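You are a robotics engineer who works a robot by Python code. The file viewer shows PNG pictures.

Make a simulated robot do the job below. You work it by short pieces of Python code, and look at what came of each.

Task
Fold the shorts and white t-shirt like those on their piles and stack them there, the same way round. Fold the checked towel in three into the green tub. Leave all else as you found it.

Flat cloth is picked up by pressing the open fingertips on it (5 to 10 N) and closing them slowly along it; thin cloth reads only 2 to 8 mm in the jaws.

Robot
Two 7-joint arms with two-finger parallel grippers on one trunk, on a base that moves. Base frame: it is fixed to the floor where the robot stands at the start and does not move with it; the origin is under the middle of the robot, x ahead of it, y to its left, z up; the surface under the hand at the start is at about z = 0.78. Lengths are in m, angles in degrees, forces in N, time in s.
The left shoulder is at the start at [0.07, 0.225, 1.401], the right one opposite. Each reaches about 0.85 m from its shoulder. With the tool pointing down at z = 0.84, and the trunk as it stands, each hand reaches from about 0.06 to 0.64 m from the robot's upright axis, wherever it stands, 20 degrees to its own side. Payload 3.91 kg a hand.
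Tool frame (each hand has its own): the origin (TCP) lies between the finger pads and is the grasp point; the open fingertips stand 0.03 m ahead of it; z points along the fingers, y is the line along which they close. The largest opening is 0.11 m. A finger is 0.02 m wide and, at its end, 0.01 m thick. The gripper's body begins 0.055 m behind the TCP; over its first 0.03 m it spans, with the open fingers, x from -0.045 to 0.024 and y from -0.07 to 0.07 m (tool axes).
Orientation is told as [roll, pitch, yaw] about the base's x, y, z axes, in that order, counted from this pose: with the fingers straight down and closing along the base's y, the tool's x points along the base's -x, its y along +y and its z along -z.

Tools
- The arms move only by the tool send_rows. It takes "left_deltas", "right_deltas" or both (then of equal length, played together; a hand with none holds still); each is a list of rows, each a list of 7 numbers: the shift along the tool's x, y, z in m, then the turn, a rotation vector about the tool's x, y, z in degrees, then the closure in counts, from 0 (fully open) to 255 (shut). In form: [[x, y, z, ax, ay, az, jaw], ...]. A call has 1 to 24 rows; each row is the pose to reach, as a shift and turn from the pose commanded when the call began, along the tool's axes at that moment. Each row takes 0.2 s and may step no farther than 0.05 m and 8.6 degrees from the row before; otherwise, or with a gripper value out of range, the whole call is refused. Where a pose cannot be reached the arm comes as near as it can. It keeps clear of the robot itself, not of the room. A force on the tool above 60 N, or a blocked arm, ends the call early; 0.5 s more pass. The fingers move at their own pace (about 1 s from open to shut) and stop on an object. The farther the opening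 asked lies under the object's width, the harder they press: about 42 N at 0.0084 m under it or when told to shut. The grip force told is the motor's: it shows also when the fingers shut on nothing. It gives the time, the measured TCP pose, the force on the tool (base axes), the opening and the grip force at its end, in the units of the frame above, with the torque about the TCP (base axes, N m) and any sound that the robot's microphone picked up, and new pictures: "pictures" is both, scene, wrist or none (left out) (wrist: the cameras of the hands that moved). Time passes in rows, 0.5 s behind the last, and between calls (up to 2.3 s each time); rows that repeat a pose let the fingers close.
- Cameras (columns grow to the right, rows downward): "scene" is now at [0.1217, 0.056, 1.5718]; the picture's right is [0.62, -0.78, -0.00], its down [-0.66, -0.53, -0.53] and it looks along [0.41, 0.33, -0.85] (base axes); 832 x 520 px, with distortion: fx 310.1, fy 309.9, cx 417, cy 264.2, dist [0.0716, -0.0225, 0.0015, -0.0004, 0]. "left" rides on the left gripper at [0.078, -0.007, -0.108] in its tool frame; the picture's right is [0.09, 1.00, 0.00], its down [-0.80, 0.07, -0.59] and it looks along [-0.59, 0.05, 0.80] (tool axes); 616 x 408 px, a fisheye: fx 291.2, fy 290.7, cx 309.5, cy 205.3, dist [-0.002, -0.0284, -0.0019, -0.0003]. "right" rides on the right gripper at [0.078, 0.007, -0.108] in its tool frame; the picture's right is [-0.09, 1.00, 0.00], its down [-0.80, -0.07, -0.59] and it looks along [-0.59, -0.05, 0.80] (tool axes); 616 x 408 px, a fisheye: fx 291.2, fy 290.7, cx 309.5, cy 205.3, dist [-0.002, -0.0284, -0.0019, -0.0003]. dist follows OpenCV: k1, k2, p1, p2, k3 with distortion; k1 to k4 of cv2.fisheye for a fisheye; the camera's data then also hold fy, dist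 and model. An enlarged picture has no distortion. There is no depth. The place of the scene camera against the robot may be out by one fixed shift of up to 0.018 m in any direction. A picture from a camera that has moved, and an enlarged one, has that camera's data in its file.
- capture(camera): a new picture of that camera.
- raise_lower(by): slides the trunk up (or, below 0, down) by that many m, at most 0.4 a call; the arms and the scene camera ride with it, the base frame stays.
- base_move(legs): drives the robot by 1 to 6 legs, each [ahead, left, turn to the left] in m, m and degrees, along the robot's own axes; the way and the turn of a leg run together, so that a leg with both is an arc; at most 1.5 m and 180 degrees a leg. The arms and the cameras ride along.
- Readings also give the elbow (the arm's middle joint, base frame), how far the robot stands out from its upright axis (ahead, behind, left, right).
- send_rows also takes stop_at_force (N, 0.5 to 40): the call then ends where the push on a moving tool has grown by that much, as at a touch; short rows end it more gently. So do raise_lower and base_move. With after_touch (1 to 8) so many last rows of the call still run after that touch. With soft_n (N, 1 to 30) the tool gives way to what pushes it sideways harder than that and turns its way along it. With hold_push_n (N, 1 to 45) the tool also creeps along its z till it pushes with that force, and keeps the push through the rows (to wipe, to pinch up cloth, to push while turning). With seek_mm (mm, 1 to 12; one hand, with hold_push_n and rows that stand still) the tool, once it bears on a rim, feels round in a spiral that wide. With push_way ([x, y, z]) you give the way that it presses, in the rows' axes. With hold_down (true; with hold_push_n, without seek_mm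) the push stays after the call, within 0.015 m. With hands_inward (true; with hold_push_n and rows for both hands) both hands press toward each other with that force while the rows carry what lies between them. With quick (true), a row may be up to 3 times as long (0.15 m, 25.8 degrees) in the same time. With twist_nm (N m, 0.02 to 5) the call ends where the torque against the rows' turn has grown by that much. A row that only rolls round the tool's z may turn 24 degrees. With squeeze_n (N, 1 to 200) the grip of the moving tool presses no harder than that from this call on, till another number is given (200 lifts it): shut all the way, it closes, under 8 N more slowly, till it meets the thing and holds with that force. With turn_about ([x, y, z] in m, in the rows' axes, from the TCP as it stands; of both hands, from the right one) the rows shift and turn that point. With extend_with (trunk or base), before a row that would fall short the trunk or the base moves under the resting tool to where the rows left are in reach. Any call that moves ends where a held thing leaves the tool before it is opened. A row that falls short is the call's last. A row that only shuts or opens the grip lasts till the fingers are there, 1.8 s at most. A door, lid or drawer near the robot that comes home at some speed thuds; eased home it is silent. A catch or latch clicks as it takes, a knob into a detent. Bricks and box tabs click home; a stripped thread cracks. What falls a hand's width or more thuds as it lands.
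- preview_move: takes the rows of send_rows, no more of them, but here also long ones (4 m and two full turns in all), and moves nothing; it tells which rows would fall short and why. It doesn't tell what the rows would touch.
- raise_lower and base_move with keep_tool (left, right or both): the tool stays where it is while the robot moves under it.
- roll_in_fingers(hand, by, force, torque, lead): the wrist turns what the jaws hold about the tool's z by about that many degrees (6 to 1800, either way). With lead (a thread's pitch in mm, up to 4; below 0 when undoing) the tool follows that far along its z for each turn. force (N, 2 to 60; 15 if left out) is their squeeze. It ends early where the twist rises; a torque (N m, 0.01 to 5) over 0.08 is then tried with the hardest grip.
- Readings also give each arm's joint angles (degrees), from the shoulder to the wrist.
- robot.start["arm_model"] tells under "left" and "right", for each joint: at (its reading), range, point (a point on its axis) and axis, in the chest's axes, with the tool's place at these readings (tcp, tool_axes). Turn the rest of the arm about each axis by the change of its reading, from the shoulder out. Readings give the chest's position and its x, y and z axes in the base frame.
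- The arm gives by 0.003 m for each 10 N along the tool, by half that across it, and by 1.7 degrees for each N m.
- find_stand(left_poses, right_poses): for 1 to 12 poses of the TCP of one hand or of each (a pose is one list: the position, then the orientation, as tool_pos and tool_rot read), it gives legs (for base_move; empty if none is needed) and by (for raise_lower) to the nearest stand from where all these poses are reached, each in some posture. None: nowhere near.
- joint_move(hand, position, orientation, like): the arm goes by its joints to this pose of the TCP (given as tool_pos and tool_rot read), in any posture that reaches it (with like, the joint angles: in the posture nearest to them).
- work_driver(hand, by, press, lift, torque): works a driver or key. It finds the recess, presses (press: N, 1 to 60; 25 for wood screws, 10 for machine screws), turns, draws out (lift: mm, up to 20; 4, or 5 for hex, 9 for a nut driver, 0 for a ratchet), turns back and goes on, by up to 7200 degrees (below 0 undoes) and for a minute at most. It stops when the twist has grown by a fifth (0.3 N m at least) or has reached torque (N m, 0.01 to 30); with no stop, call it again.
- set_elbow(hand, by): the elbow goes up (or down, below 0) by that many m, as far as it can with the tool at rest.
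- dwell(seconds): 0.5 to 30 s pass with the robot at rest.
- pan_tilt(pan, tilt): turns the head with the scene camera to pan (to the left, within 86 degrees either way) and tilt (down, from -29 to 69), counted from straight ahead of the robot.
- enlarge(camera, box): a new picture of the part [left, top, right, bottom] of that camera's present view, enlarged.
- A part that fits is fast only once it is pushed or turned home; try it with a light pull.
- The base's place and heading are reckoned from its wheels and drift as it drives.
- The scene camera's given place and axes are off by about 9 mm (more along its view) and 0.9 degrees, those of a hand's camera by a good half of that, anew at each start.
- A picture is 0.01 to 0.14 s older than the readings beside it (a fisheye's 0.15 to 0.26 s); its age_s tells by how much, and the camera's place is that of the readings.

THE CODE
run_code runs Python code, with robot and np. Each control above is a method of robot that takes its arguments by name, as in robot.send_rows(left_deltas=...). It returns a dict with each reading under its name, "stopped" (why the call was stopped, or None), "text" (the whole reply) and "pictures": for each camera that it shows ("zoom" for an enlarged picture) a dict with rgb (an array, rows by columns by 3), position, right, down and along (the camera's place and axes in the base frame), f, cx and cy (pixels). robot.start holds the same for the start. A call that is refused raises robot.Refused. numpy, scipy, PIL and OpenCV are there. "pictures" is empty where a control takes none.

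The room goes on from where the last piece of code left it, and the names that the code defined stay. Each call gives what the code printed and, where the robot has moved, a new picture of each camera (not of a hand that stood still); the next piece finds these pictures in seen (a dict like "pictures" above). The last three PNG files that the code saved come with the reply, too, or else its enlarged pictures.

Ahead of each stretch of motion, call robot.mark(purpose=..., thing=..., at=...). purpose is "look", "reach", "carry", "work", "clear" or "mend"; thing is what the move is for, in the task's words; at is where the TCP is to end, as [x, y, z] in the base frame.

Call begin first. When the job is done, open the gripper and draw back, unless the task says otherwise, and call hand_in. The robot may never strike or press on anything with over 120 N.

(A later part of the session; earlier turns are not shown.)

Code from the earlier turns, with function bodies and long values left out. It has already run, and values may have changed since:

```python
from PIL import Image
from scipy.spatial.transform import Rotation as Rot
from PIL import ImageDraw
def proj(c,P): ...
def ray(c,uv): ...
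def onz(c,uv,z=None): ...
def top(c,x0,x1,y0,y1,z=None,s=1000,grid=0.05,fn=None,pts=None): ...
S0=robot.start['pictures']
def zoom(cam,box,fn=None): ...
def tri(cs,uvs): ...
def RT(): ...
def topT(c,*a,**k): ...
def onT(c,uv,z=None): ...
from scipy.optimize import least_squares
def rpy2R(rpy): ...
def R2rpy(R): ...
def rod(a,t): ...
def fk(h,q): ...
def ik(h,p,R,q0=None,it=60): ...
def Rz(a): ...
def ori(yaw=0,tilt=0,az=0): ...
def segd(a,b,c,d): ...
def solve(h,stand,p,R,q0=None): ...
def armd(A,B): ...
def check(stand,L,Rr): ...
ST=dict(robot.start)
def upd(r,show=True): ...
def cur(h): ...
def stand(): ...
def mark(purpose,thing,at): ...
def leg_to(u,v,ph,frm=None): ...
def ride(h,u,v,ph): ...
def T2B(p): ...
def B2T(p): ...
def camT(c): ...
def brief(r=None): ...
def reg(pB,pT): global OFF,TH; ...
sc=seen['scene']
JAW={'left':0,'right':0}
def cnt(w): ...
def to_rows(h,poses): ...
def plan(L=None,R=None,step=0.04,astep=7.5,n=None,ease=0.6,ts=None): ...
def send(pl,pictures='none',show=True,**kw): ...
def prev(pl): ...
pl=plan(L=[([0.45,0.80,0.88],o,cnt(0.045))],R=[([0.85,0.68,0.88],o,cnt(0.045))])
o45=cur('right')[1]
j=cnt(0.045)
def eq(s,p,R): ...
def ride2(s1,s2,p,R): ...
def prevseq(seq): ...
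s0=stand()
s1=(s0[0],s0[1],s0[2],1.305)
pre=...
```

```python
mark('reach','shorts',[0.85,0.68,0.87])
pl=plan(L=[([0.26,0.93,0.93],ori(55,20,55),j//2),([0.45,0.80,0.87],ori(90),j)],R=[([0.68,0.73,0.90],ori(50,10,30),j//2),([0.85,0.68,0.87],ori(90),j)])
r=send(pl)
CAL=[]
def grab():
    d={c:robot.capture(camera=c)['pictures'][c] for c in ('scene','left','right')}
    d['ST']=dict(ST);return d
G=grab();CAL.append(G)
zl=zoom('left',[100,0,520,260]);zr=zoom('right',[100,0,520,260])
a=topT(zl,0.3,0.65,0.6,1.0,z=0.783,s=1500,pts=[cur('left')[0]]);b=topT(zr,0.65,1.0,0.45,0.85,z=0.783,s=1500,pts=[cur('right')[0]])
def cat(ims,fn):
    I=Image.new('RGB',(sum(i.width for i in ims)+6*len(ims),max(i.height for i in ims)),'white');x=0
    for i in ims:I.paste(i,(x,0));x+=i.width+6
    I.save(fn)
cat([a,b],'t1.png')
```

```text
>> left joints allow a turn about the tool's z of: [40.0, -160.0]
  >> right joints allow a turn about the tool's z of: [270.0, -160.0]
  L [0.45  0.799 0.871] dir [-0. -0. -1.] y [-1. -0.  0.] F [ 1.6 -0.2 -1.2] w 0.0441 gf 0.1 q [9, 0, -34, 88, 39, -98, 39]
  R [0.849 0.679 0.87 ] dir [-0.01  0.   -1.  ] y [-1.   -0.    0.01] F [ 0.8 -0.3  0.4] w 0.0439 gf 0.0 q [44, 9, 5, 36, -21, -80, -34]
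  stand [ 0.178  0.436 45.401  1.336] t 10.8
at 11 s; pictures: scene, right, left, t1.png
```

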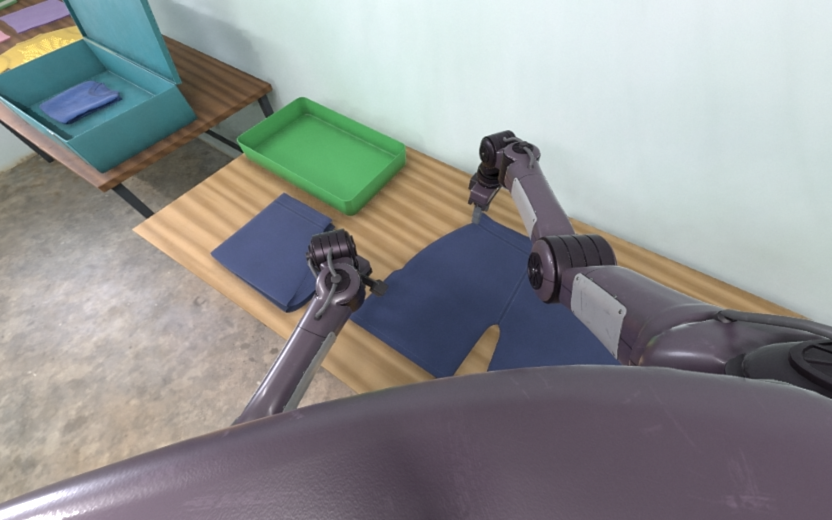

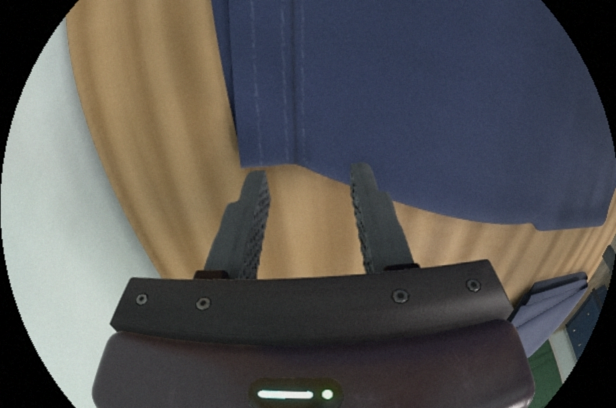

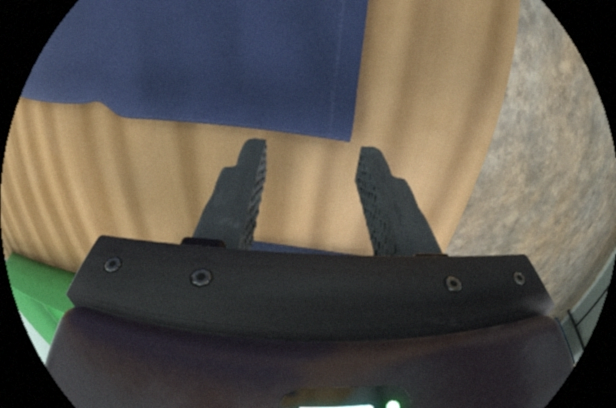

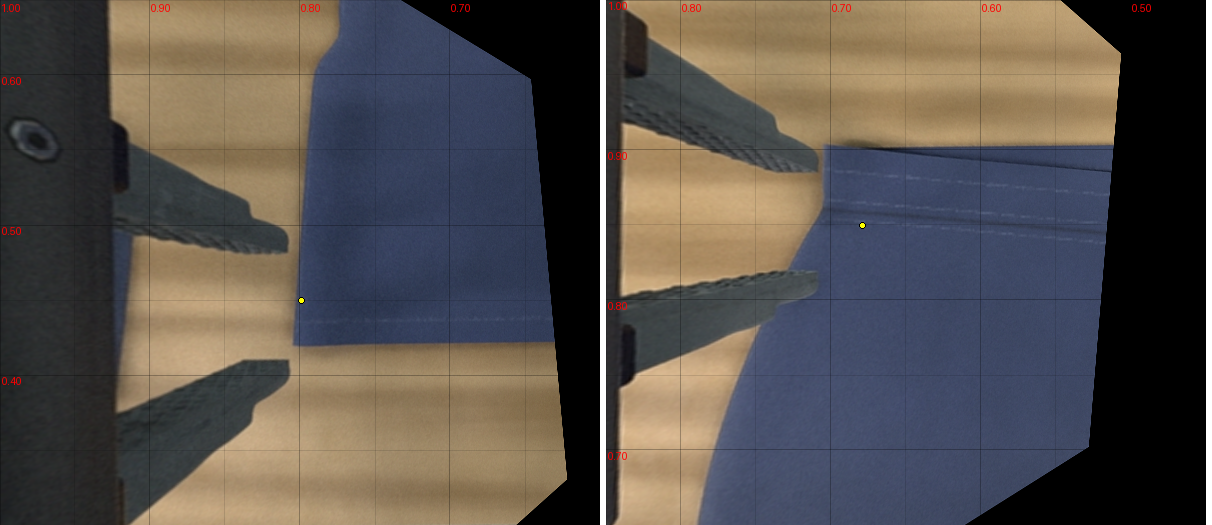

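```python
def crops(lst,fn,r=24,k=6,cols=5):
    ims=[]
    for c,(x,y) in lst:
        x=int(x);y=int(y)
        I=Image.fromarray(c['rgb']).crop((x-r,y-r,x+r,y+r));a=np.asarray(I).astype(float)
        a=255*((a-a.min())/(a.max()-a.min()))**0.7
        I=Image.fromarray(a.astype('u1')).resize((2*r*k,2*r*k),Image.BICUBIC);D=ImageDraw.Draw(I,'RGBA')
        for i in range(x-r,x+r):
            if i%10==0: D.line([(i-x+r+.5)*k,0,(i-x+r+.5)*k,2*r*k],fill=(255,0,0,70));D.text(((i-x+r+.5)*k+1,0),str(i),fill=(255,255,0))
        for i in range(y-r,y+r):
            if i%10==0: D.line([0,(i-y+r+.5)*k,2*r*k,(i-y+r+.5)*k],fill=(255,0,0,70));D.text((0,(i-y+r+.5)*k+1),str(i),fill=(255,255,0))
        ims.append(I)
    w=2*r*k+4;O=Image.new('RGB',(w*cols,w*int(np.ceil(len(ims)/cols))),'white')
    for i,I in enumerate(ims):O.paste(I,(w*(i%cols),w*(i//cols)))
    O.save(fn)
crops([(G['left'],(258,148)),(G['left'],(366,150)),(S0['left'],(192,145)),(S0['left'],(428,162)),(G['left'],(105,108)),
       (G['right'],(255,172)),(G['right'],(360,170)),(S0['right'],(203,184)),(S0['right'],(418,168)),(G['right'],(538,225)),
       (G['right'],(598,222)),(G['scene'],(480,215)),(G['scene'],(390,272)),(S0['scene'],(364,243)),(S0['scene'],(513,296))],'z1.png')
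```

```text
at 11 s; pictures: z1.png
```

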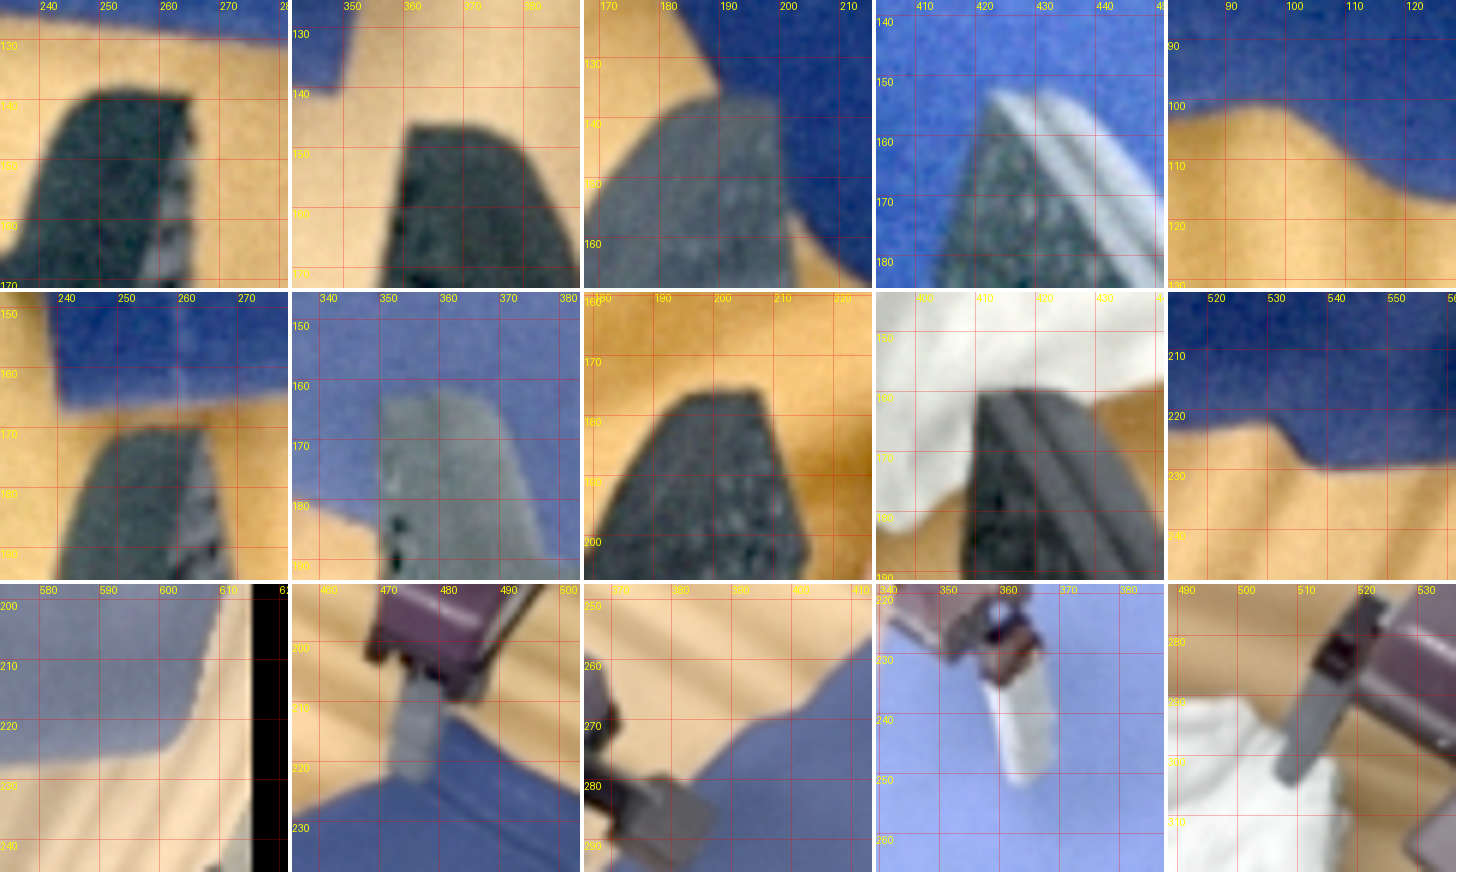

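```python
CP={'left':np.zeros(6),'right':np.zeros(6),'scene':np.zeros(9)}
def fix(c,name,hd=None,par=None):
    x=(CP if par is None else par)[name];d=dict(c);A=np.stack([c['right'],c['down'],c['along']],1)
    U,_,Vt=np.linalg.svd(A);A=U@Vt
    d['position']=c['position']+A@x[:3]
    if name=='scene': d['position']=d['position']+Rz(ST['robot x, y, heading'][2] if hd is None else hd)@x[6:9]
    A=A@Rot.from_rotvec(x[3:6]).as_matrix();d['right'],d['down'],d['along']=A[:,0],A[:,1],A[:,2]
    return d
def toolB(st,h): return np.array(st[h+'_tool_pos']),rpy2R(st[h+'_tool_rot'])
def recam(h,pos,rot):
    p0,Q0=toolB(robot.start,h);c=dict(S0[h]);M=rpy2R(rot)@Q0.T
    c['position']=np.array(pos)+M@(S0[h]['position']-p0)
    for k in ('right','down','along'):c[k]=M@S0[h][k]
    return c
r1=recam('right',[0.1867,0.9143,1.0252],[0,0,67.0])
st0=robot.start;st1=G['ST']
OBS=[] # (cam,name,heading,uv,point,sigma)
for c,h,st,a,b in ((G['left'],'left',st1,(264.8,139.8),(361,146.3)),(S0['left'],'left',st0,(198,137),(422,152.7)),(G['right'],'right',st1,(264.3,170),(350,163)),(S0['right'],'right',st0,(208,176),(410.5,160.3))):
    OBS+=[(c,h,0,a,('tip',st,h,-1),0.7),(c,h,0,b,('tip',st,h,1),0.7)]
OBS+=[(S0['scene'],'scene',0.1,(363,251.5),('ctr',st0,'left',-1),1),(S0['scene'],'scene',0.1,(508.5,304.5),('ctr',st0,'right',1),1),(G['scene'],'scene',66.9,(474.5,223),('ctr',st1,'right',1),1)]
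F={'hemL':[(G['left'],'left',(349.3,141.5),1),(G['right'],'right',(603,224.5),2),(G['scene'],'scene',(349,317),1.5),(r1,'right',(369,61),1.5),(sc,'scene',(354.5,327),1)],
   'waistL':[(G['right'],'right',(241,167),1),(G['scene'],'scene',(481,212),1.5),(r1,'right',(133,241),1.5),(sc,'scene',(479,226),1)],
   'n1':[(G['left'],'left',(99,100.5),2),(G['right'],'right',(531,222),2),(G['scene'],'scene',(401,268.5),1.5),(r1,'right',(270,151),2)],
   'n2':[(G['left'],'left',(119,116),2),(G['right'],'right',(538,229),2),(G['scene'],'scene',(393,271),1.5),(r1,'right',(254,155),3)],
   'crotch':[(r1,'right',(100,46),1.5),(G['scene'],'scene',(498,324),1.5)],
   'tc':[(r1,'right',(570,250),1.5),(G['scene'],'scene',(133,229),1),(sc,'scene',(151,242),1)],
   'pnl':[(r1,'right',(540,216),1.5),(G['scene'],'scene',(211,254),1),(sc,'scene',(225,265),1)],
   'hemR0':[(S0['scene'],'scene',(389,318),1),(S0['left'],'left',(139,34),1.5),(S0['right'],'right',(527,12),1.5)],
   'tr0':[(S0['scene'],'scene',(692,481),1),(S0['right'],'right',(70,142),1.5)],
   'waistR0':[(S0['scene'],'scene',(408,192),1),(S0['right'],'right',(572,226),1.5)],
   'n0':[(S0['scene'],'scene',(404,263),1.5),(S0['right'],'right',(555,120),2)]}
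DZ={'hemL':(0.004,0.002),'waistL':(0.008,0.005),'n1':(0.004,0.002),'n2':(0.004,0.002),'crotch':(0.003,0.002),'tc':(0,0.001),'hemR0':(0.004,0.002),'tr0':(0,0.001),'waistR0':(0.008,0.005),'n0':(0.004,0.002)}
for k,l in F.items():
    for c,nm,uv,sg in l: OBS.append((c,nm,0.1 if k.endswith('0') else 66.9,uv,k,sg))
def BA(zt_prior=(0.78,0.01)):
    names=sorted({o[4] for o in OBS if isinstance(o[4],str)})
    X0=[]
    for k in names:
        o=[o for o in OBS if isinstance(o[4],str) and o[4]==k][0];X0.append(onz(o[0],o[3],0.785)[0])
    x0=np.r_[np.zeros(21),0.78,0.008,np.ravel(X0)]
    def res(x):
        par={'left':x[:6],'right':x[6:12],'scene':x[12:21]};X=dict(zip(names,x[23:].reshape(-1,3)));out=[]
        for c,nm,hd,uv,pt,sg in OBS:
            if isinstance(pt,str):P=X[pt]
            else:
                p,Q=toolB(pt[1],pt[2]);w=pt[1][pt[2]+'_grip_width']/2
                P=p+Q@(np.array([x[22],pt[3]*w,0.03]) if pt[0]=='tip' else np.array([0,pt[3]*(w+0.004),0.03]))
            out+=list((proj(fix(c,nm,hd,par),P)[0]-uv)/sg)
        sw=np.r_[0.004,0.004,0.008,[np.radians(0.5)]*3]
        out+=list(x[:6]/sw)+list(x[6:12]/sw)+list(x[12:21]/np.r_[0.007,0.007,0.014,[np.radians(0.9)]*3,[0.008]*3])
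        out+=[(x[21]-zt_prior[0])/zt_prior[1],(x[22]-0.008)/0.002]
        out+=[(X[k][2]-x[21]-DZ[k][0])/DZ[k][1] for k in names if k in DZ]
        return np.array(out)
    s=least_squares(res,x0,loss='soft_l1',f_scale=1.5,x_scale=0.01);x=s.x
    CP.update({'left':x[:6],'right':x[6:12],'scene':x[12:21]})
    for k in CP:print(k,(CP[k][:3]*1000).round(1),np.degrees(CP[k][3:6]).round(2),(CP[k][6:]*1000).round(1))
    print('table z',x[21],'tip x',x[22],'cost',s.cost)
    print([ (o[4] if isinstance(o[4],str) else o[4][0],o[1][0],r.round(1).tolist()) for o,r in zip(OBS,s.fun[:2*len(OBS)].reshape(-1,2)) if abs(r).max()>1.2])
    return {k:B2T(v).round(4) for k,v in zip(names,x[23:].reshape(-1,3))}
print(BA())
```

```text
left [-0.1  2.2 20.6] [-0.15 -0.13  0.32] []
right [ 1.1 -4.6  1.8] [ 0.15 -0.32 -0.01] []
scene [ 18.    0.3 -15.2] [ 0.61 -0.39 -0.02] [8.2 5.9 4. ]
table z 0.7809913416469336 tip x 0.00838323939999621 cost 51.766450460407306
[('tip', 'l', [-3.2, 1.2]), ('tip', 'l', [0.2, -1.7]), ('tip', 'l', [1.5, -0.2]), ('tip', 'r', [-0.2, -1.9]), ('tip', 'r', [-3.2, -1.4]), ('tip', 'r', [1.6, 1.3]), ('tip', 'r', [0.7, 1.5]), ('ctr', 's', [1.3, -1.6]), ('hemL', 'r', [2.7, -0.8]), ('n1', 'r', [-6.0, 1.1]), ('n2', 'r', [6.2, -1.4]), ('tr0', 'r', [-1.5, 0.3])]
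{'crotch': array([0.6119, 0.4984, 0.7837]), 'hemL': array([0.4229, 0.8106, 0.7871]), 'hemR0': array([0.4266, 0.1693, 0.7851]), 'n0': array([0.6095, 0.1883, 0.7851]), 'n1': array([0.6099, 0.7839, 0.7837]), 'n2': array([0.5941, 0.7967, 0.7843]), 'pnl': array([0.3611, 1.2278, 0.803 ]), 'tc': array([0.3005, 1.4977, 0.781 ]), 'tr0': array([ 0.286 , -0.5482,  0.7808]), 'waistL': array([0.8982, 0.6924, 0.7943]), 'waistR0': array([0.8997, 0.2691, 0.7898])}
at 11 s; pictures: none, as the robot has not moved
```

```python
OBS=[o for o in OBS if not(o[0] is r1 and isinstance(o[4],str) and o[4] in('n1','n2'))]
def BA(zt_prior=(0.78,0.01)):
    names=sorted({o[4] for o in OBS if isinstance(o[4],str)})
    X0=[]
    for k in names:
        o=[o for o in OBS if isinstance(o[4],str) and o[4]==k][0];X0.append(onz(o[0],o[3],0.785)[0])
    x0=np.r_[np.zeros(21),0.78,0.008,0.0,np.ravel(X0)]
    def res(x):
        par={'left':x[:6],'right':x[6:12],'scene':x[12:21]};X=dict(zip(names,x[24:].reshape(-1,3)));out=[]
        for c,nm,hd,uv,pt,sg in OBS:
            if isinstance(pt,str):P=X[pt]
            else:
                p,Q=toolB(pt[1],pt[2]);w=pt[1][pt[2]+'_grip_width']/2+x[23]
                P=p+Q@(np.array([x[22],pt[3]*w,0.03]) if pt[0]=='tip' else np.array([0,pt[3]*(w+0.004),0.03]))
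            out+=list((proj(fix(c,nm,hd,par),P)[0]-uv)/sg)
        sw=np.r_[0.004,0.004,0.012,[np.radians(0.5)]*3]
        out+=list(x[:6]/sw)+list(x[6:12]/sw)+list(x[12:21]/np.r_[0.007,0.007,0.02,[np.radians(0.9)]*3,[0.008]*3])
        out+=[(x[21]-zt_prior[0])/zt_prior[1],(x[22]-0.008)/0.002,x[23]/0.001]
        out+=[(X[k][2]-x[21]-DZ[k][0])/DZ[k][1] for k in names if k in DZ]
        return np.array(out)
    s=least_squares(res,x0,loss='soft_l1',f_scale=2.5,x_scale=0.01);x=s.x
    CP.update({'left':x[:6],'right':x[6:12],'scene':x[12:21]})
    for k in CP:print(k,(CP[k][:3]*1000).round(1),np.degrees(CP[k][3:6]).round(2),(CP[k][6:]*1000).round(1))
    print('table z',x[21],'tip x,y',x[22:24],'cost',s.cost)
    print([ (o[4] if isinstance(o[4],str) else o[4][0],o[1][0],r.round(1).tolist()) for o,r in zip(OBS,s.fun[:2*len(OBS)].reshape(-1,2)) if abs(r).max()>1.2])
    return {k:B2T(v).round(4) for k,v in zip(names,x[24:].reshape(-1,3))}
print(BA())
def zoom(cam,box,fn=None):
    r=robot.enlarge(camera=cam,box=[int(b) for b in box]); z=fix(r['pictures']['zoom'],cam)
    if fn: Image.fromarray(z['rgb']).save(fn)
    return z
def cam(name): return fix(robot.capture(camera=name)['pictures'][name],name)
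zl=zoom('left',[100,0,520,260]);zr=zoom('right',[100,0,520,260])
a=topT(zl,0.3,0.65,0.6,1.0,z=0.786,s=1500,pts=[cur('left')[0]]);b=topT(zr,0.65,1.0,0.45,0.85,z=0.79,s=1500,pts=[cur('right')[0]])
cat([a,b],'t1.png')
topT(cam('scene'),0.25,1.05,0.1,1.55,z=0.785,s=1000,fn='t2.png')
topT(fix(S0['scene'],'scene',0.1),0.25,1.05,-0.6,0.9,z=0.785,s=1000,fn='t3.png');
```

```text
left [-0.5  3.2 17.2] [-0.14 -0.07  0.38] []
right [ 1.1 -4.  -1.7] [ 0.14 -0.34  0.01] []
scene [ 15.8  -0.3 -15.9] [ 0.69 -0.25 -0.05] [7.3 5.4 3. ]
table z 0.7844848804940323 tip x,y [0.00815351 0.00123325] cost 31.192349144117905
[('tip', 'l', [-0.9, 1.4]), ('tip', 'l', [1.2, -1.5]), ('tip', 'r', [-1.6, -1.6]), ('tip', 'r', [-0.9, -1.5]), ('tip', 'r', [2.2, 1.3]), ('tip', 'r', [0.7, 1.5]), ('ctr', 's', [1.6, -0.1]), ('hemL', 'r', [2.0, -0.5]), ('tr0', 'r', [-1.3, 0.3])]
{'crotch': array([0.6106, 0.4978, 0.7872]), 'hemL': array([0.4232, 0.8092, 0.7906]), 'hemR0': array([0.4254, 0.1696, 0.7885]), 'n0': array([0.608 , 0.1881, 0.7887]), 'n1': array([0.6117, 0.7818, 0.7873]), 'n2': array([0.5929, 0.7957, 0.7875]), 'pnl': array([0.3612, 1.2197, 0.8108]), 'tc': array([0.3015, 1.4918, 0.7845]), 'tr0': array([ 0.2852, -0.5463,  0.7843]), 'waistL': array([0.8984, 0.6913, 0.7966]), 'waistR0': array([0.8972, 0.2683, 0.7936])}
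at 11 s; pictures: t1.png, t2.png, t3.png
```

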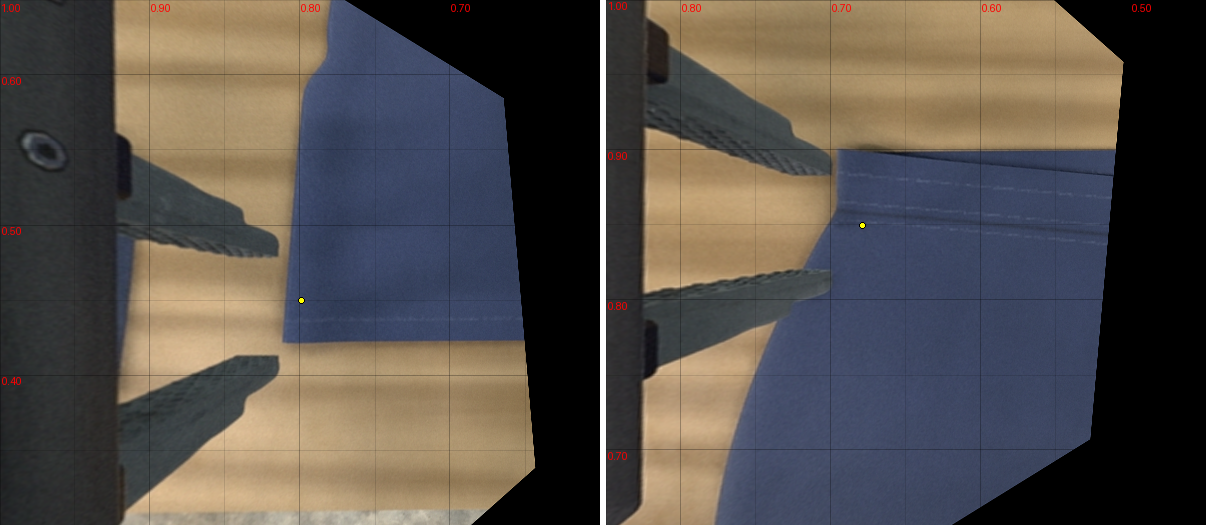

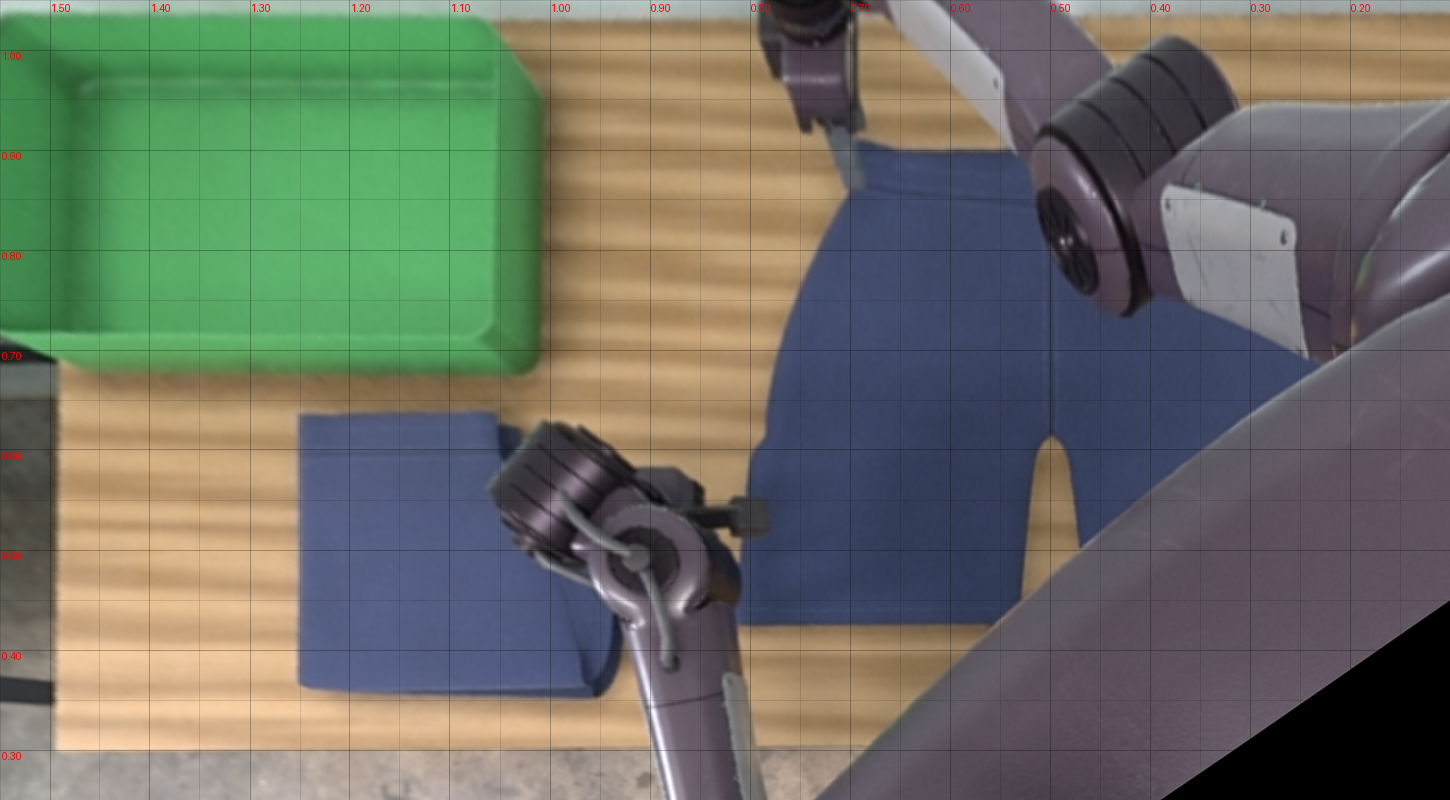

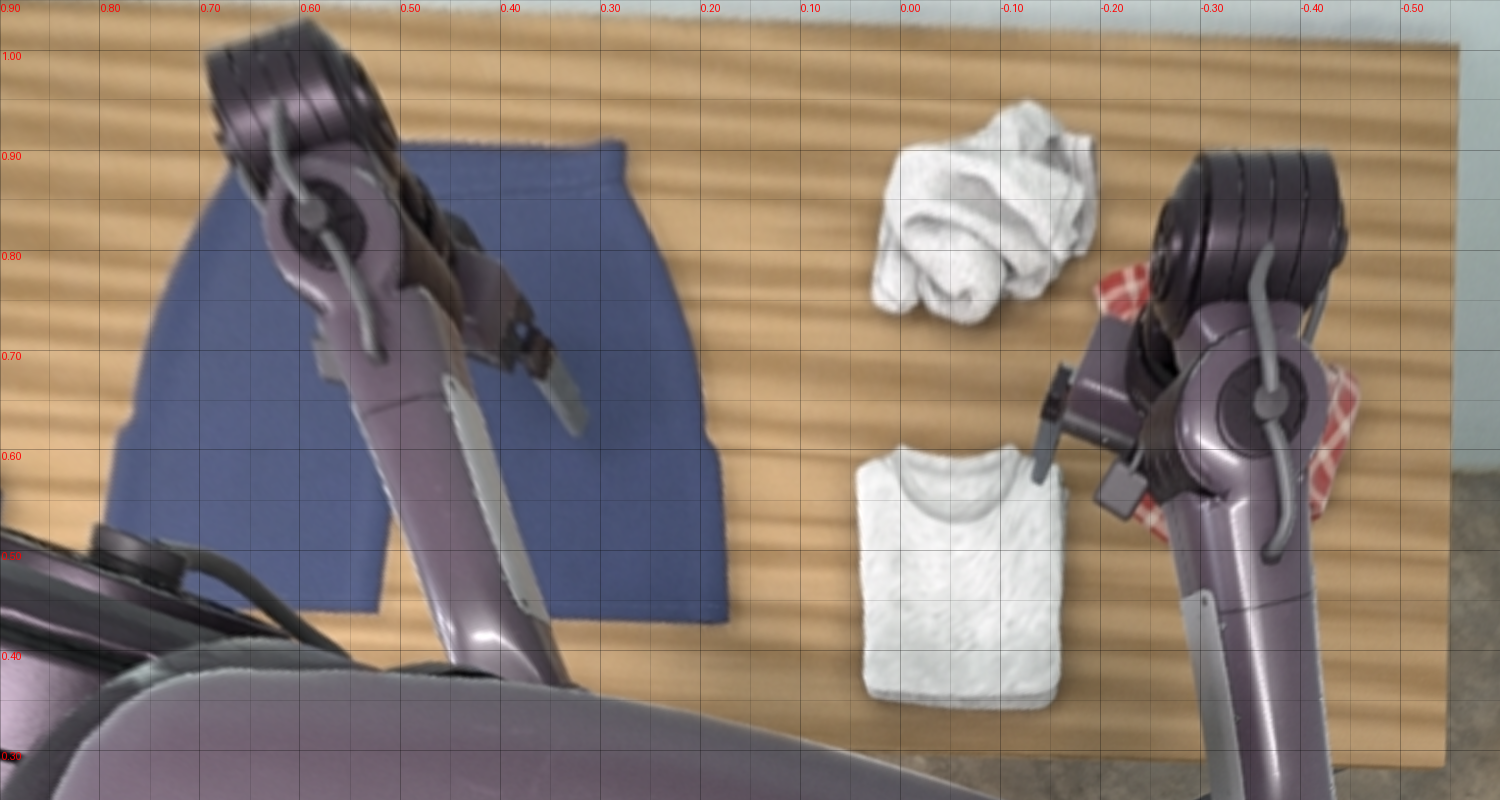

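```python
s0=stand();s1=(s0[0],s0[1],s0[2],1.296);s2=(0.19,0.08,50,1.296)
A=([0.46,0.68,0.965],ori(90,25,70));B=([0.86,0.655,0.885],ori(90,10,70))
r=prevseq([(s1,([0.452,0.792,0.81],ori(90)),([0.863,0.678,0.81],ori(90))),(s1,([0.452,0.75,0.89],ori(90,10,70)),([0.862,0.67,0.85],ori(90,5,70))),(s1,A,B),
       (s2,([0.452,0.25,0.89],ori(90,20,90)),([0.862,0.32,0.85],ori(90,20,90))),
       (s2,([0.452,0.195,0.825],ori(90,20,90)),([0.862,0.31,0.825],ori(90,25,90)))])
if 'every row' in r['text']:
    mark('reach','shorts',[0.863,0.678,0.815])
    upd(robot.raise_lower(by=-0.04))
    send(plan(L=[([0.452,0.792,0.823],ori(90))],R=[([0.863,0.678,0.825],ori(90))],n=2))
    row=lambda j:[0,0,0,0,0,0,int(j)]
    r=upd(robot.send_rows(left_deltas=[row(j)]*7,right_deltas=[row(j)]*7,hold_push_n=7))
```

```text
every row is in reach
  L [0.45  0.799 0.831] dir [-0. -0. -1.] y [-1. -0.  0.] F [ 0.4  0.6 -0.6] w 0.0441 gf 0.1 q [9, 0, -35, 88, 40, -98, 39]
  R [0.849 0.679 0.831] dir [-0.  0. -1.] y [-1. -0.  0.] F [ 0.7 -0.3  0.9] w 0.0439 gf 0.1 q [45, 9, 5, 36, -22, -80, -33]
  stand [ 0.178  0.436 45.401  1.296] t 12.0
  >> left joints allow a turn about the tool's z of: [50.0, -170.0]
  >> right joints allow a turn about the tool's z of: [260.0, -150.0]
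  L [0.452 0.792 0.823] dir [-0. -0. -1.] y [-1. -0.  0.] F [-0.7  0.9 -0.5] w 0.0441 gf 0.0 q [9, -1, -35, 87, 41, -96, 39]
  R [0.864 0.679 0.825] dir [-0. -0. -1.] y [-1.    0.01  0.  ] F [-1.  -0.6  1.4] w 0.0439 gf 0.0 q [50, 10, 2, 26, -19, -76, -35]
  stand [ 0.178  0.436 45.401  1.296] t 12.9
  >> left joints allow a turn about the tool's z of: [310.0, -80.0]
  >> right joints allow a turn about the tool's z of: [250.0, -140.0]
  L [0.453 0.792 0.812] dir [-0. -0. -1.] y [-1. -0.  0.] F [1.3 1.9 6.8] w 0.0441 gf 0.4 q [8, -2, -34, 85, 40, -94, 38]
  R [0.864 0.679 0.816] dir [-0. -0. -1.] y [-1.    0.01  0.  ] F [ 0.5 -0.4  2.2] w 0.0439 gf 0.0 q [52, 10, 2, 21, -17, -73, -37]
  stand [ 0.178  0.436 45.401  1.296] t 14.6
at 15 s; pictures: scene, right, left
```

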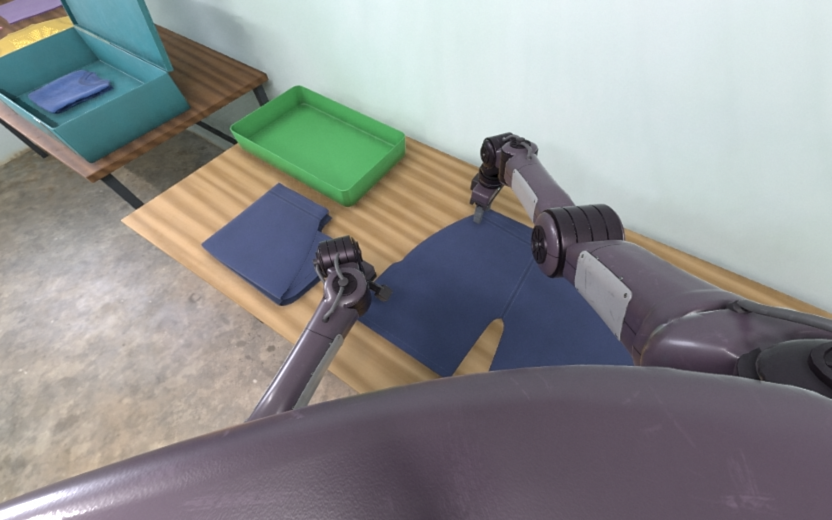

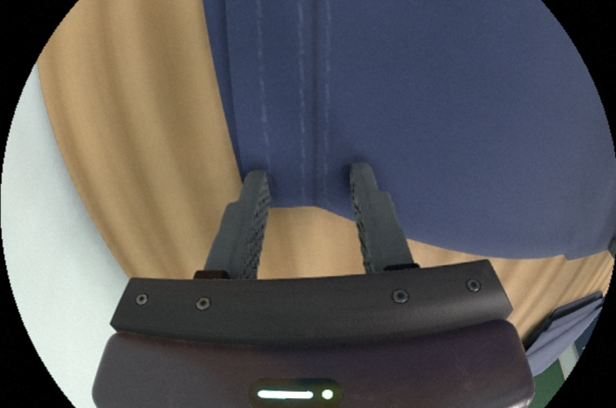

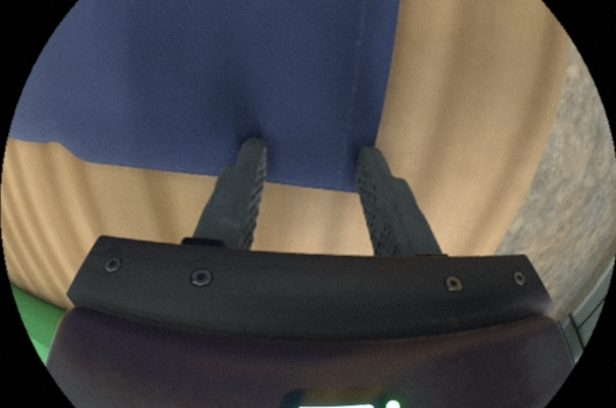

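```python
def pinch(hands,f=7,pre=4,n=7,post=2,**kw):
    a={}
    for h in hands:
        j0=JAW[h];a[h+'_deltas']=[row(j0)]*pre+[row(round(j0+(255-j0)*(i+1)/n)) for i in range(n)]+[row(255)]*post
    r=upd(robot.send_rows(**a,hold_push_n=f,**kw))
    for h in hands:JAW[h]=255
    return r
mark('work','shorts',[0.864,0.679,0.812])
r=pinch(['left','right'],pre=5)
```

```text
>> left joints allow a turn about the tool's z of: [310.0, -80.0]
  >> right joints allow a turn about the tool's z of: [250.0, -140.0]
  L [0.453 0.791 0.812] dir [ 0.  0. -1.] y [-1.    0.01 -0.  ] F [0.8 1.7 7. ] w 0.008 gf 4.3 q [8, -2, -34, 85, 40, -94, 38]
  R [0.865 0.68  0.815] dir [ 0.01 -0.   -1.  ] y [-1.    0.   -0.01] F [-0.6 -1.2  6.8] w 0.0078 gf 7.4 q [53, 10, 1, 19, -16, -71, -37]
  stand [ 0.178  0.436 45.401  1.296] t 24.2
at 24 s; pictures: scene, right, left
```

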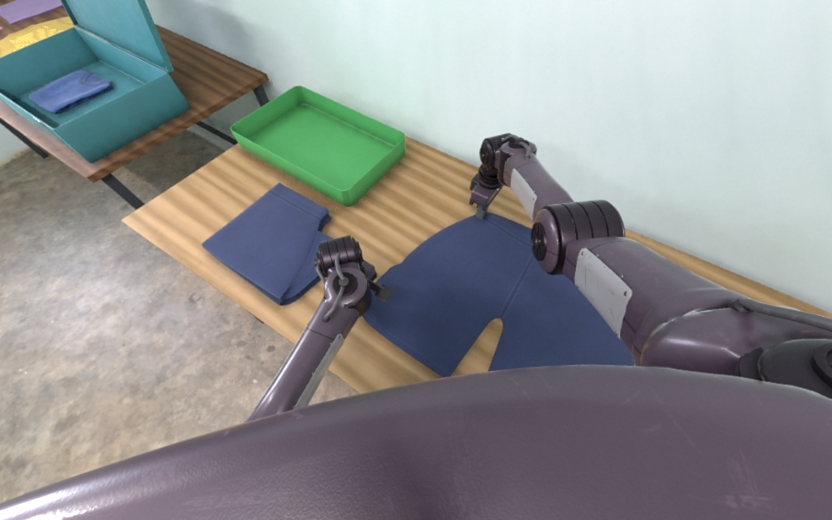

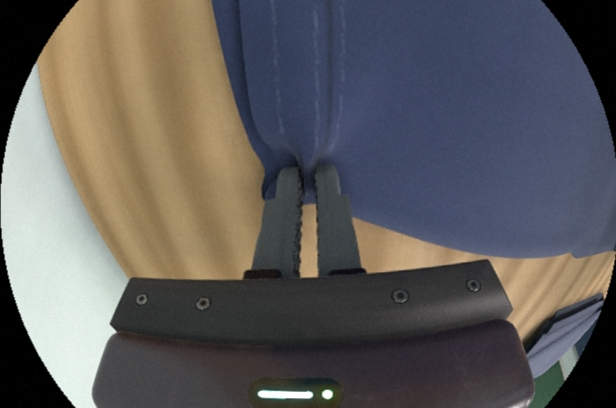

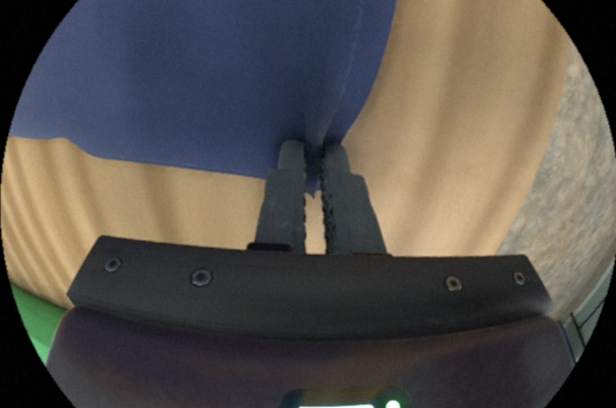

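```python
r=robot.capture(camera='left');print(r['text'])
zoom('left',[250,100,380,230],'z1.png');zoom('right',[245,125,375,255],'z2.png');
```

```text
taken
at 24 s; pictures: z1.png, z2.png
```

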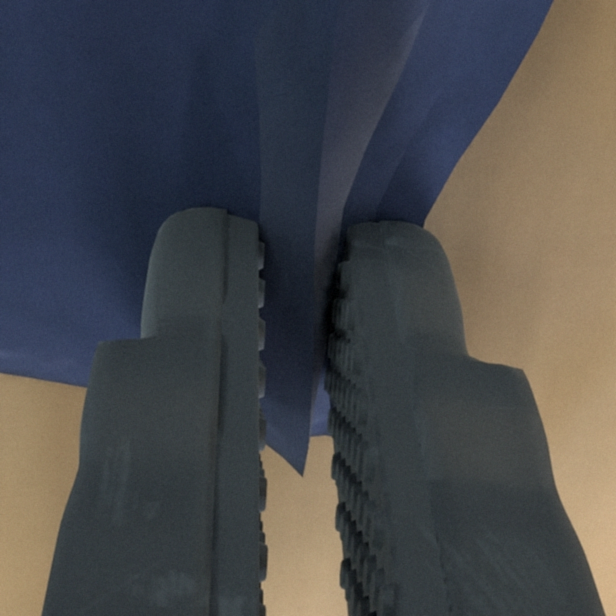

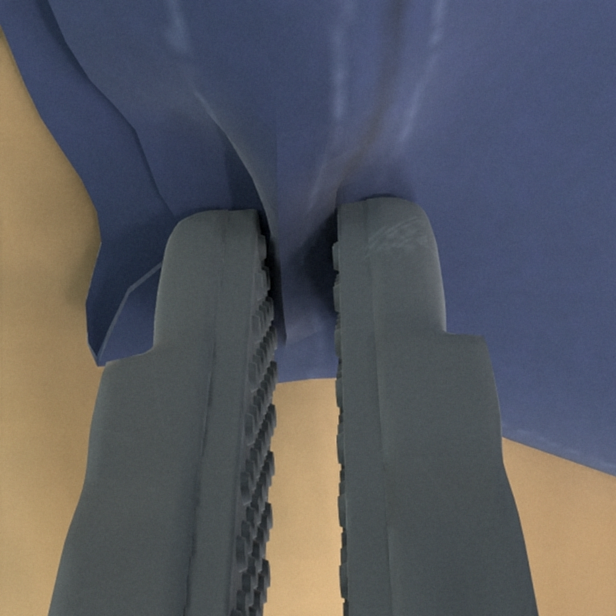

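```python
r=upd(robot.send_rows(left_deltas=[row(255)],right_deltas=[row(255)]))
```

```text
>> left joints allow a turn about the tool's z of: [310.0, -80.0]
  >> right joints allow a turn about the tool's z of: [250.0, -140.0]
  L [0.453 0.791 0.812] dir [ 0.  0. -1.] y [-1.    0.01 -0.  ] F [0.7 1.9 7. ] w 0.008 gf 4.6 q [8, -2, -34, 85, 40, -94, 38]
  R [0.865 0.68  0.815] dir [ 0.01 -0.   -1.  ] y [-1.    0.   -0.01] F [-0.5 -1.1  6.8] w 0.0078 gf 7.5 q [53, 10, 1, 19, -16, -71, -38]
  stand [ 0.178  0.436 45.401  1.296] t 24.6
at 25 s; pictures: scene
```

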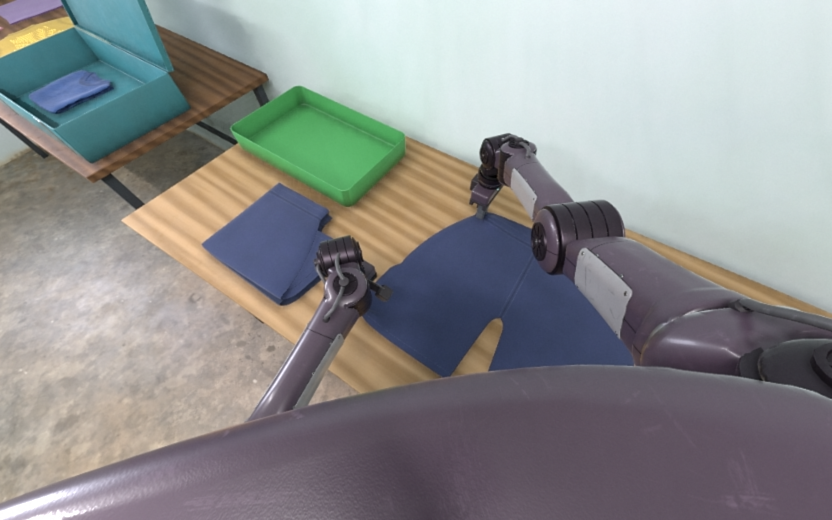

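```python
r=upd(robot.send_rows(left_deltas=[row(255)]*2,right_deltas=[row(255)]*2,squeeze_n=40))
```

```text
>> left joints allow a turn about the tool's z of: [310.0, -80.0]
  >> right joints allow a turn about the tool's z of: [250.0, -140.0]
  L [0.453 0.791 0.812] dir [ 0.  0. -1.] y [-1.    0.01 -0.  ] F [1.1 1.6 6.9] w 0.008 gf 4.1 q [8, -2, -34, 85, 40, -94, 38]
  R [0.865 0.68  0.815] dir [ 0.01 -0.   -1.  ] y [-1.    0.   -0.01] F [-0.7 -1.3  6.6] w 0.0074 gf 6.5 q [53, 10, 1, 19, -16, -72, -37]
  stand [ 0.178  0.436 45.401  1.296] t 25.2
at 25 s; pictures: scene
```

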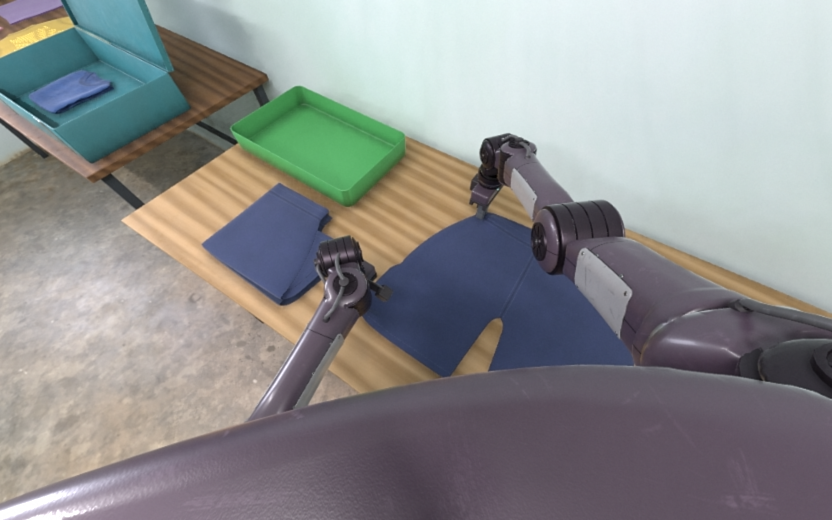

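```python
r=upd(robot.dwell(seconds=1.0))
```

```text
L [0.453 0.791 0.812] dir [ 0.  0. -1.] y [-1.    0.01 -0.  ] F [0.9 1.9 6.9] w 0.008 gf 4.3 q [8, -2, -34, 85, 40, -94, 38]
  R [0.865 0.68  0.815] dir [ 0.01 -0.   -1.  ] y [-1.    0.   -0.01] F [-0.6 -1.4  7. ] w 0.0074 gf 6.6 q [53, 10, 1, 19, -16, -72, -38]
  stand [ 0.178  0.436 45.401  1.296] t 26.2
at 26 s; pictures: scene
```

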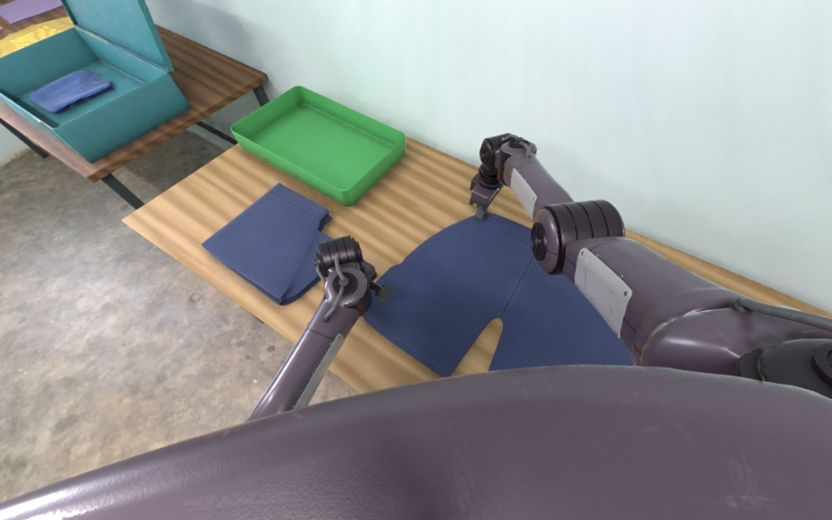

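```python
mark('work','shorts',[0.862,0.67,0.855])
r=send(plan(L=[([0.453,0.775,0.865],ori(90,5,70))],R=[([0.863,0.672,0.855],ori(90,4,70))],n=5))
```

```text
>> left joints allow a turn about the tool's z of: [40.0, -150.0]
  >> right joints allow a turn about the tool's z of: [290.0, -180.0]
  L [0.452 0.775 0.861] dir [ 0.03  0.08 -1.  ] y [-1.   -0.   -0.03] F [ 2.1  0.9 -1.9] w 0.004 gf 37.6 q [11, 6, -46, 96, 44, -101, 46]
  R [0.862 0.67  0.852] dir [ 0.02  0.07 -1.  ] y [-1.    0.   -0.02] F [-1.7 -1.9 -1.5] w 0.0023 gf 40.8 q [42, 10, 9, 43, -27, -82, -31]
  stand [ 0.178  0.436 45.401  1.296] t 28.4
at 28 s; pictures: scene, right, left
```

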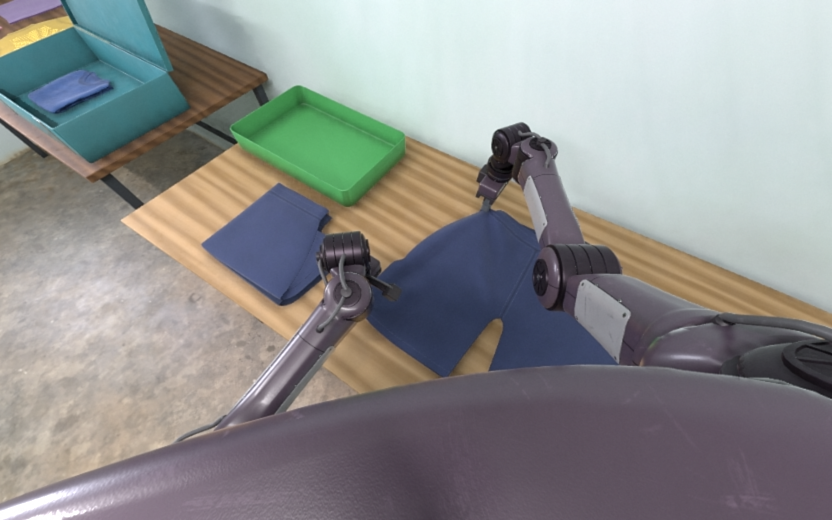

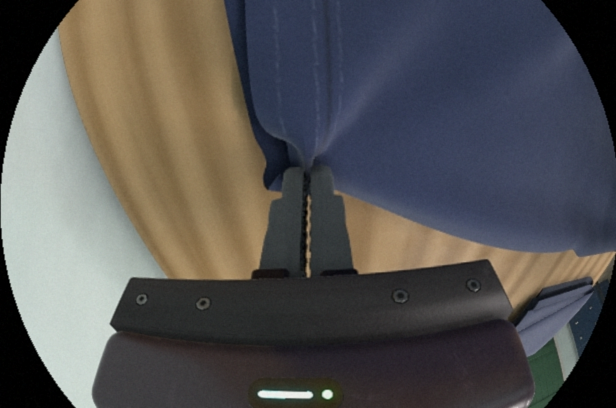

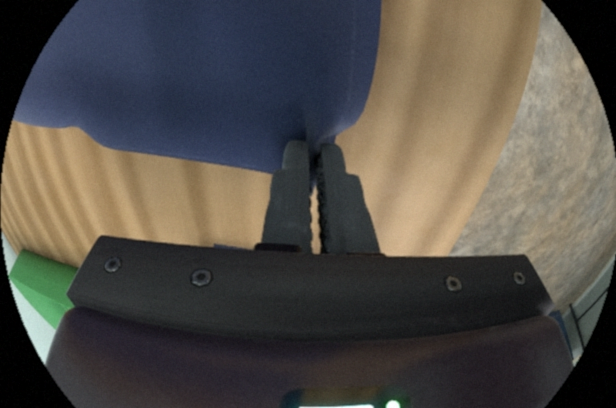

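```python
mark('work','shorts',[0.86,0.645,0.9])
A=([0.458,0.68,0.965],ori(90,25,70));B=([0.86,0.645,0.898],ori(90,10,70))
pl=plan(L=[([0.455,0.74,0.92],ori(90,15,70)),A],R=[([0.862,0.66,0.88],ori(90,7,70)),B],step=0.025)
r=prev(pl)
if 'every row' in r['text']:
    send(pl)
    s2=(0.19,0.085,50,1.296)
    print(ride('left',*s2[:3]),ride('right',*s2[:3]))
    mark('work','shorts',ride('right',*s2[:3]))
    r=upd(robot.base_move(legs=[leg_to(*s2[:3])]))
    topT(cam('scene'),0.25,1.05,0.0,1.55,z=0.785,s=900,fn='t2.png')
```

```text
rows 6 | every row is in reach
  >> left joints allow a turn about the tool's z of: [70.0, -80.0]
  >> right joints allow a turn about the tool's z of: [360.0, -200.0]
  L [0.458 0.68  0.966] dir [ 0.14  0.4  -0.91] y [-0.99  0.03 -0.14] F [ 2.   3.3 -4.3] w 0.004 gf 37.7 q [38, 13, -84, 113, 36, -116, 91]
  R [0.861 0.645 0.898] dir [ 0.05  0.16 -0.99] y [-1.    0.   -0.06] F [-0.3 -1.   0.1] w 0.0023 gf 41.0 q [35, 7, 21, 62, -36, -90, -31]
  stand [ 0.178  0.436 45.401  1.296] t 30.2
[0.44957592 0.35113409 0.9659    ] [0.85339768 0.34832072 0.898     ]
  L [0.449 0.354 0.965] dir [ 0.11  0.41 -0.91] y [-0.99 -0.06 -0.14] F [-0.3  2.9 -2.5] w 0.004 gf 37.6 q [38, 13, -84, 112, 36, -116, 90]
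  R [0.853 0.353 0.898] dir [ 0.05  0.17 -0.99] y [-0.99 -0.08 -0.06] F [-0.5  0.9 -0.7] w 0.0023 gf 40.7 q [35, 7, 22, 62, -36, -90, -31]
  stand [ 0.192  0.09  50.401  1.296] t 33.1
at 33 s; pictures: scene, right, left, t2.png
```

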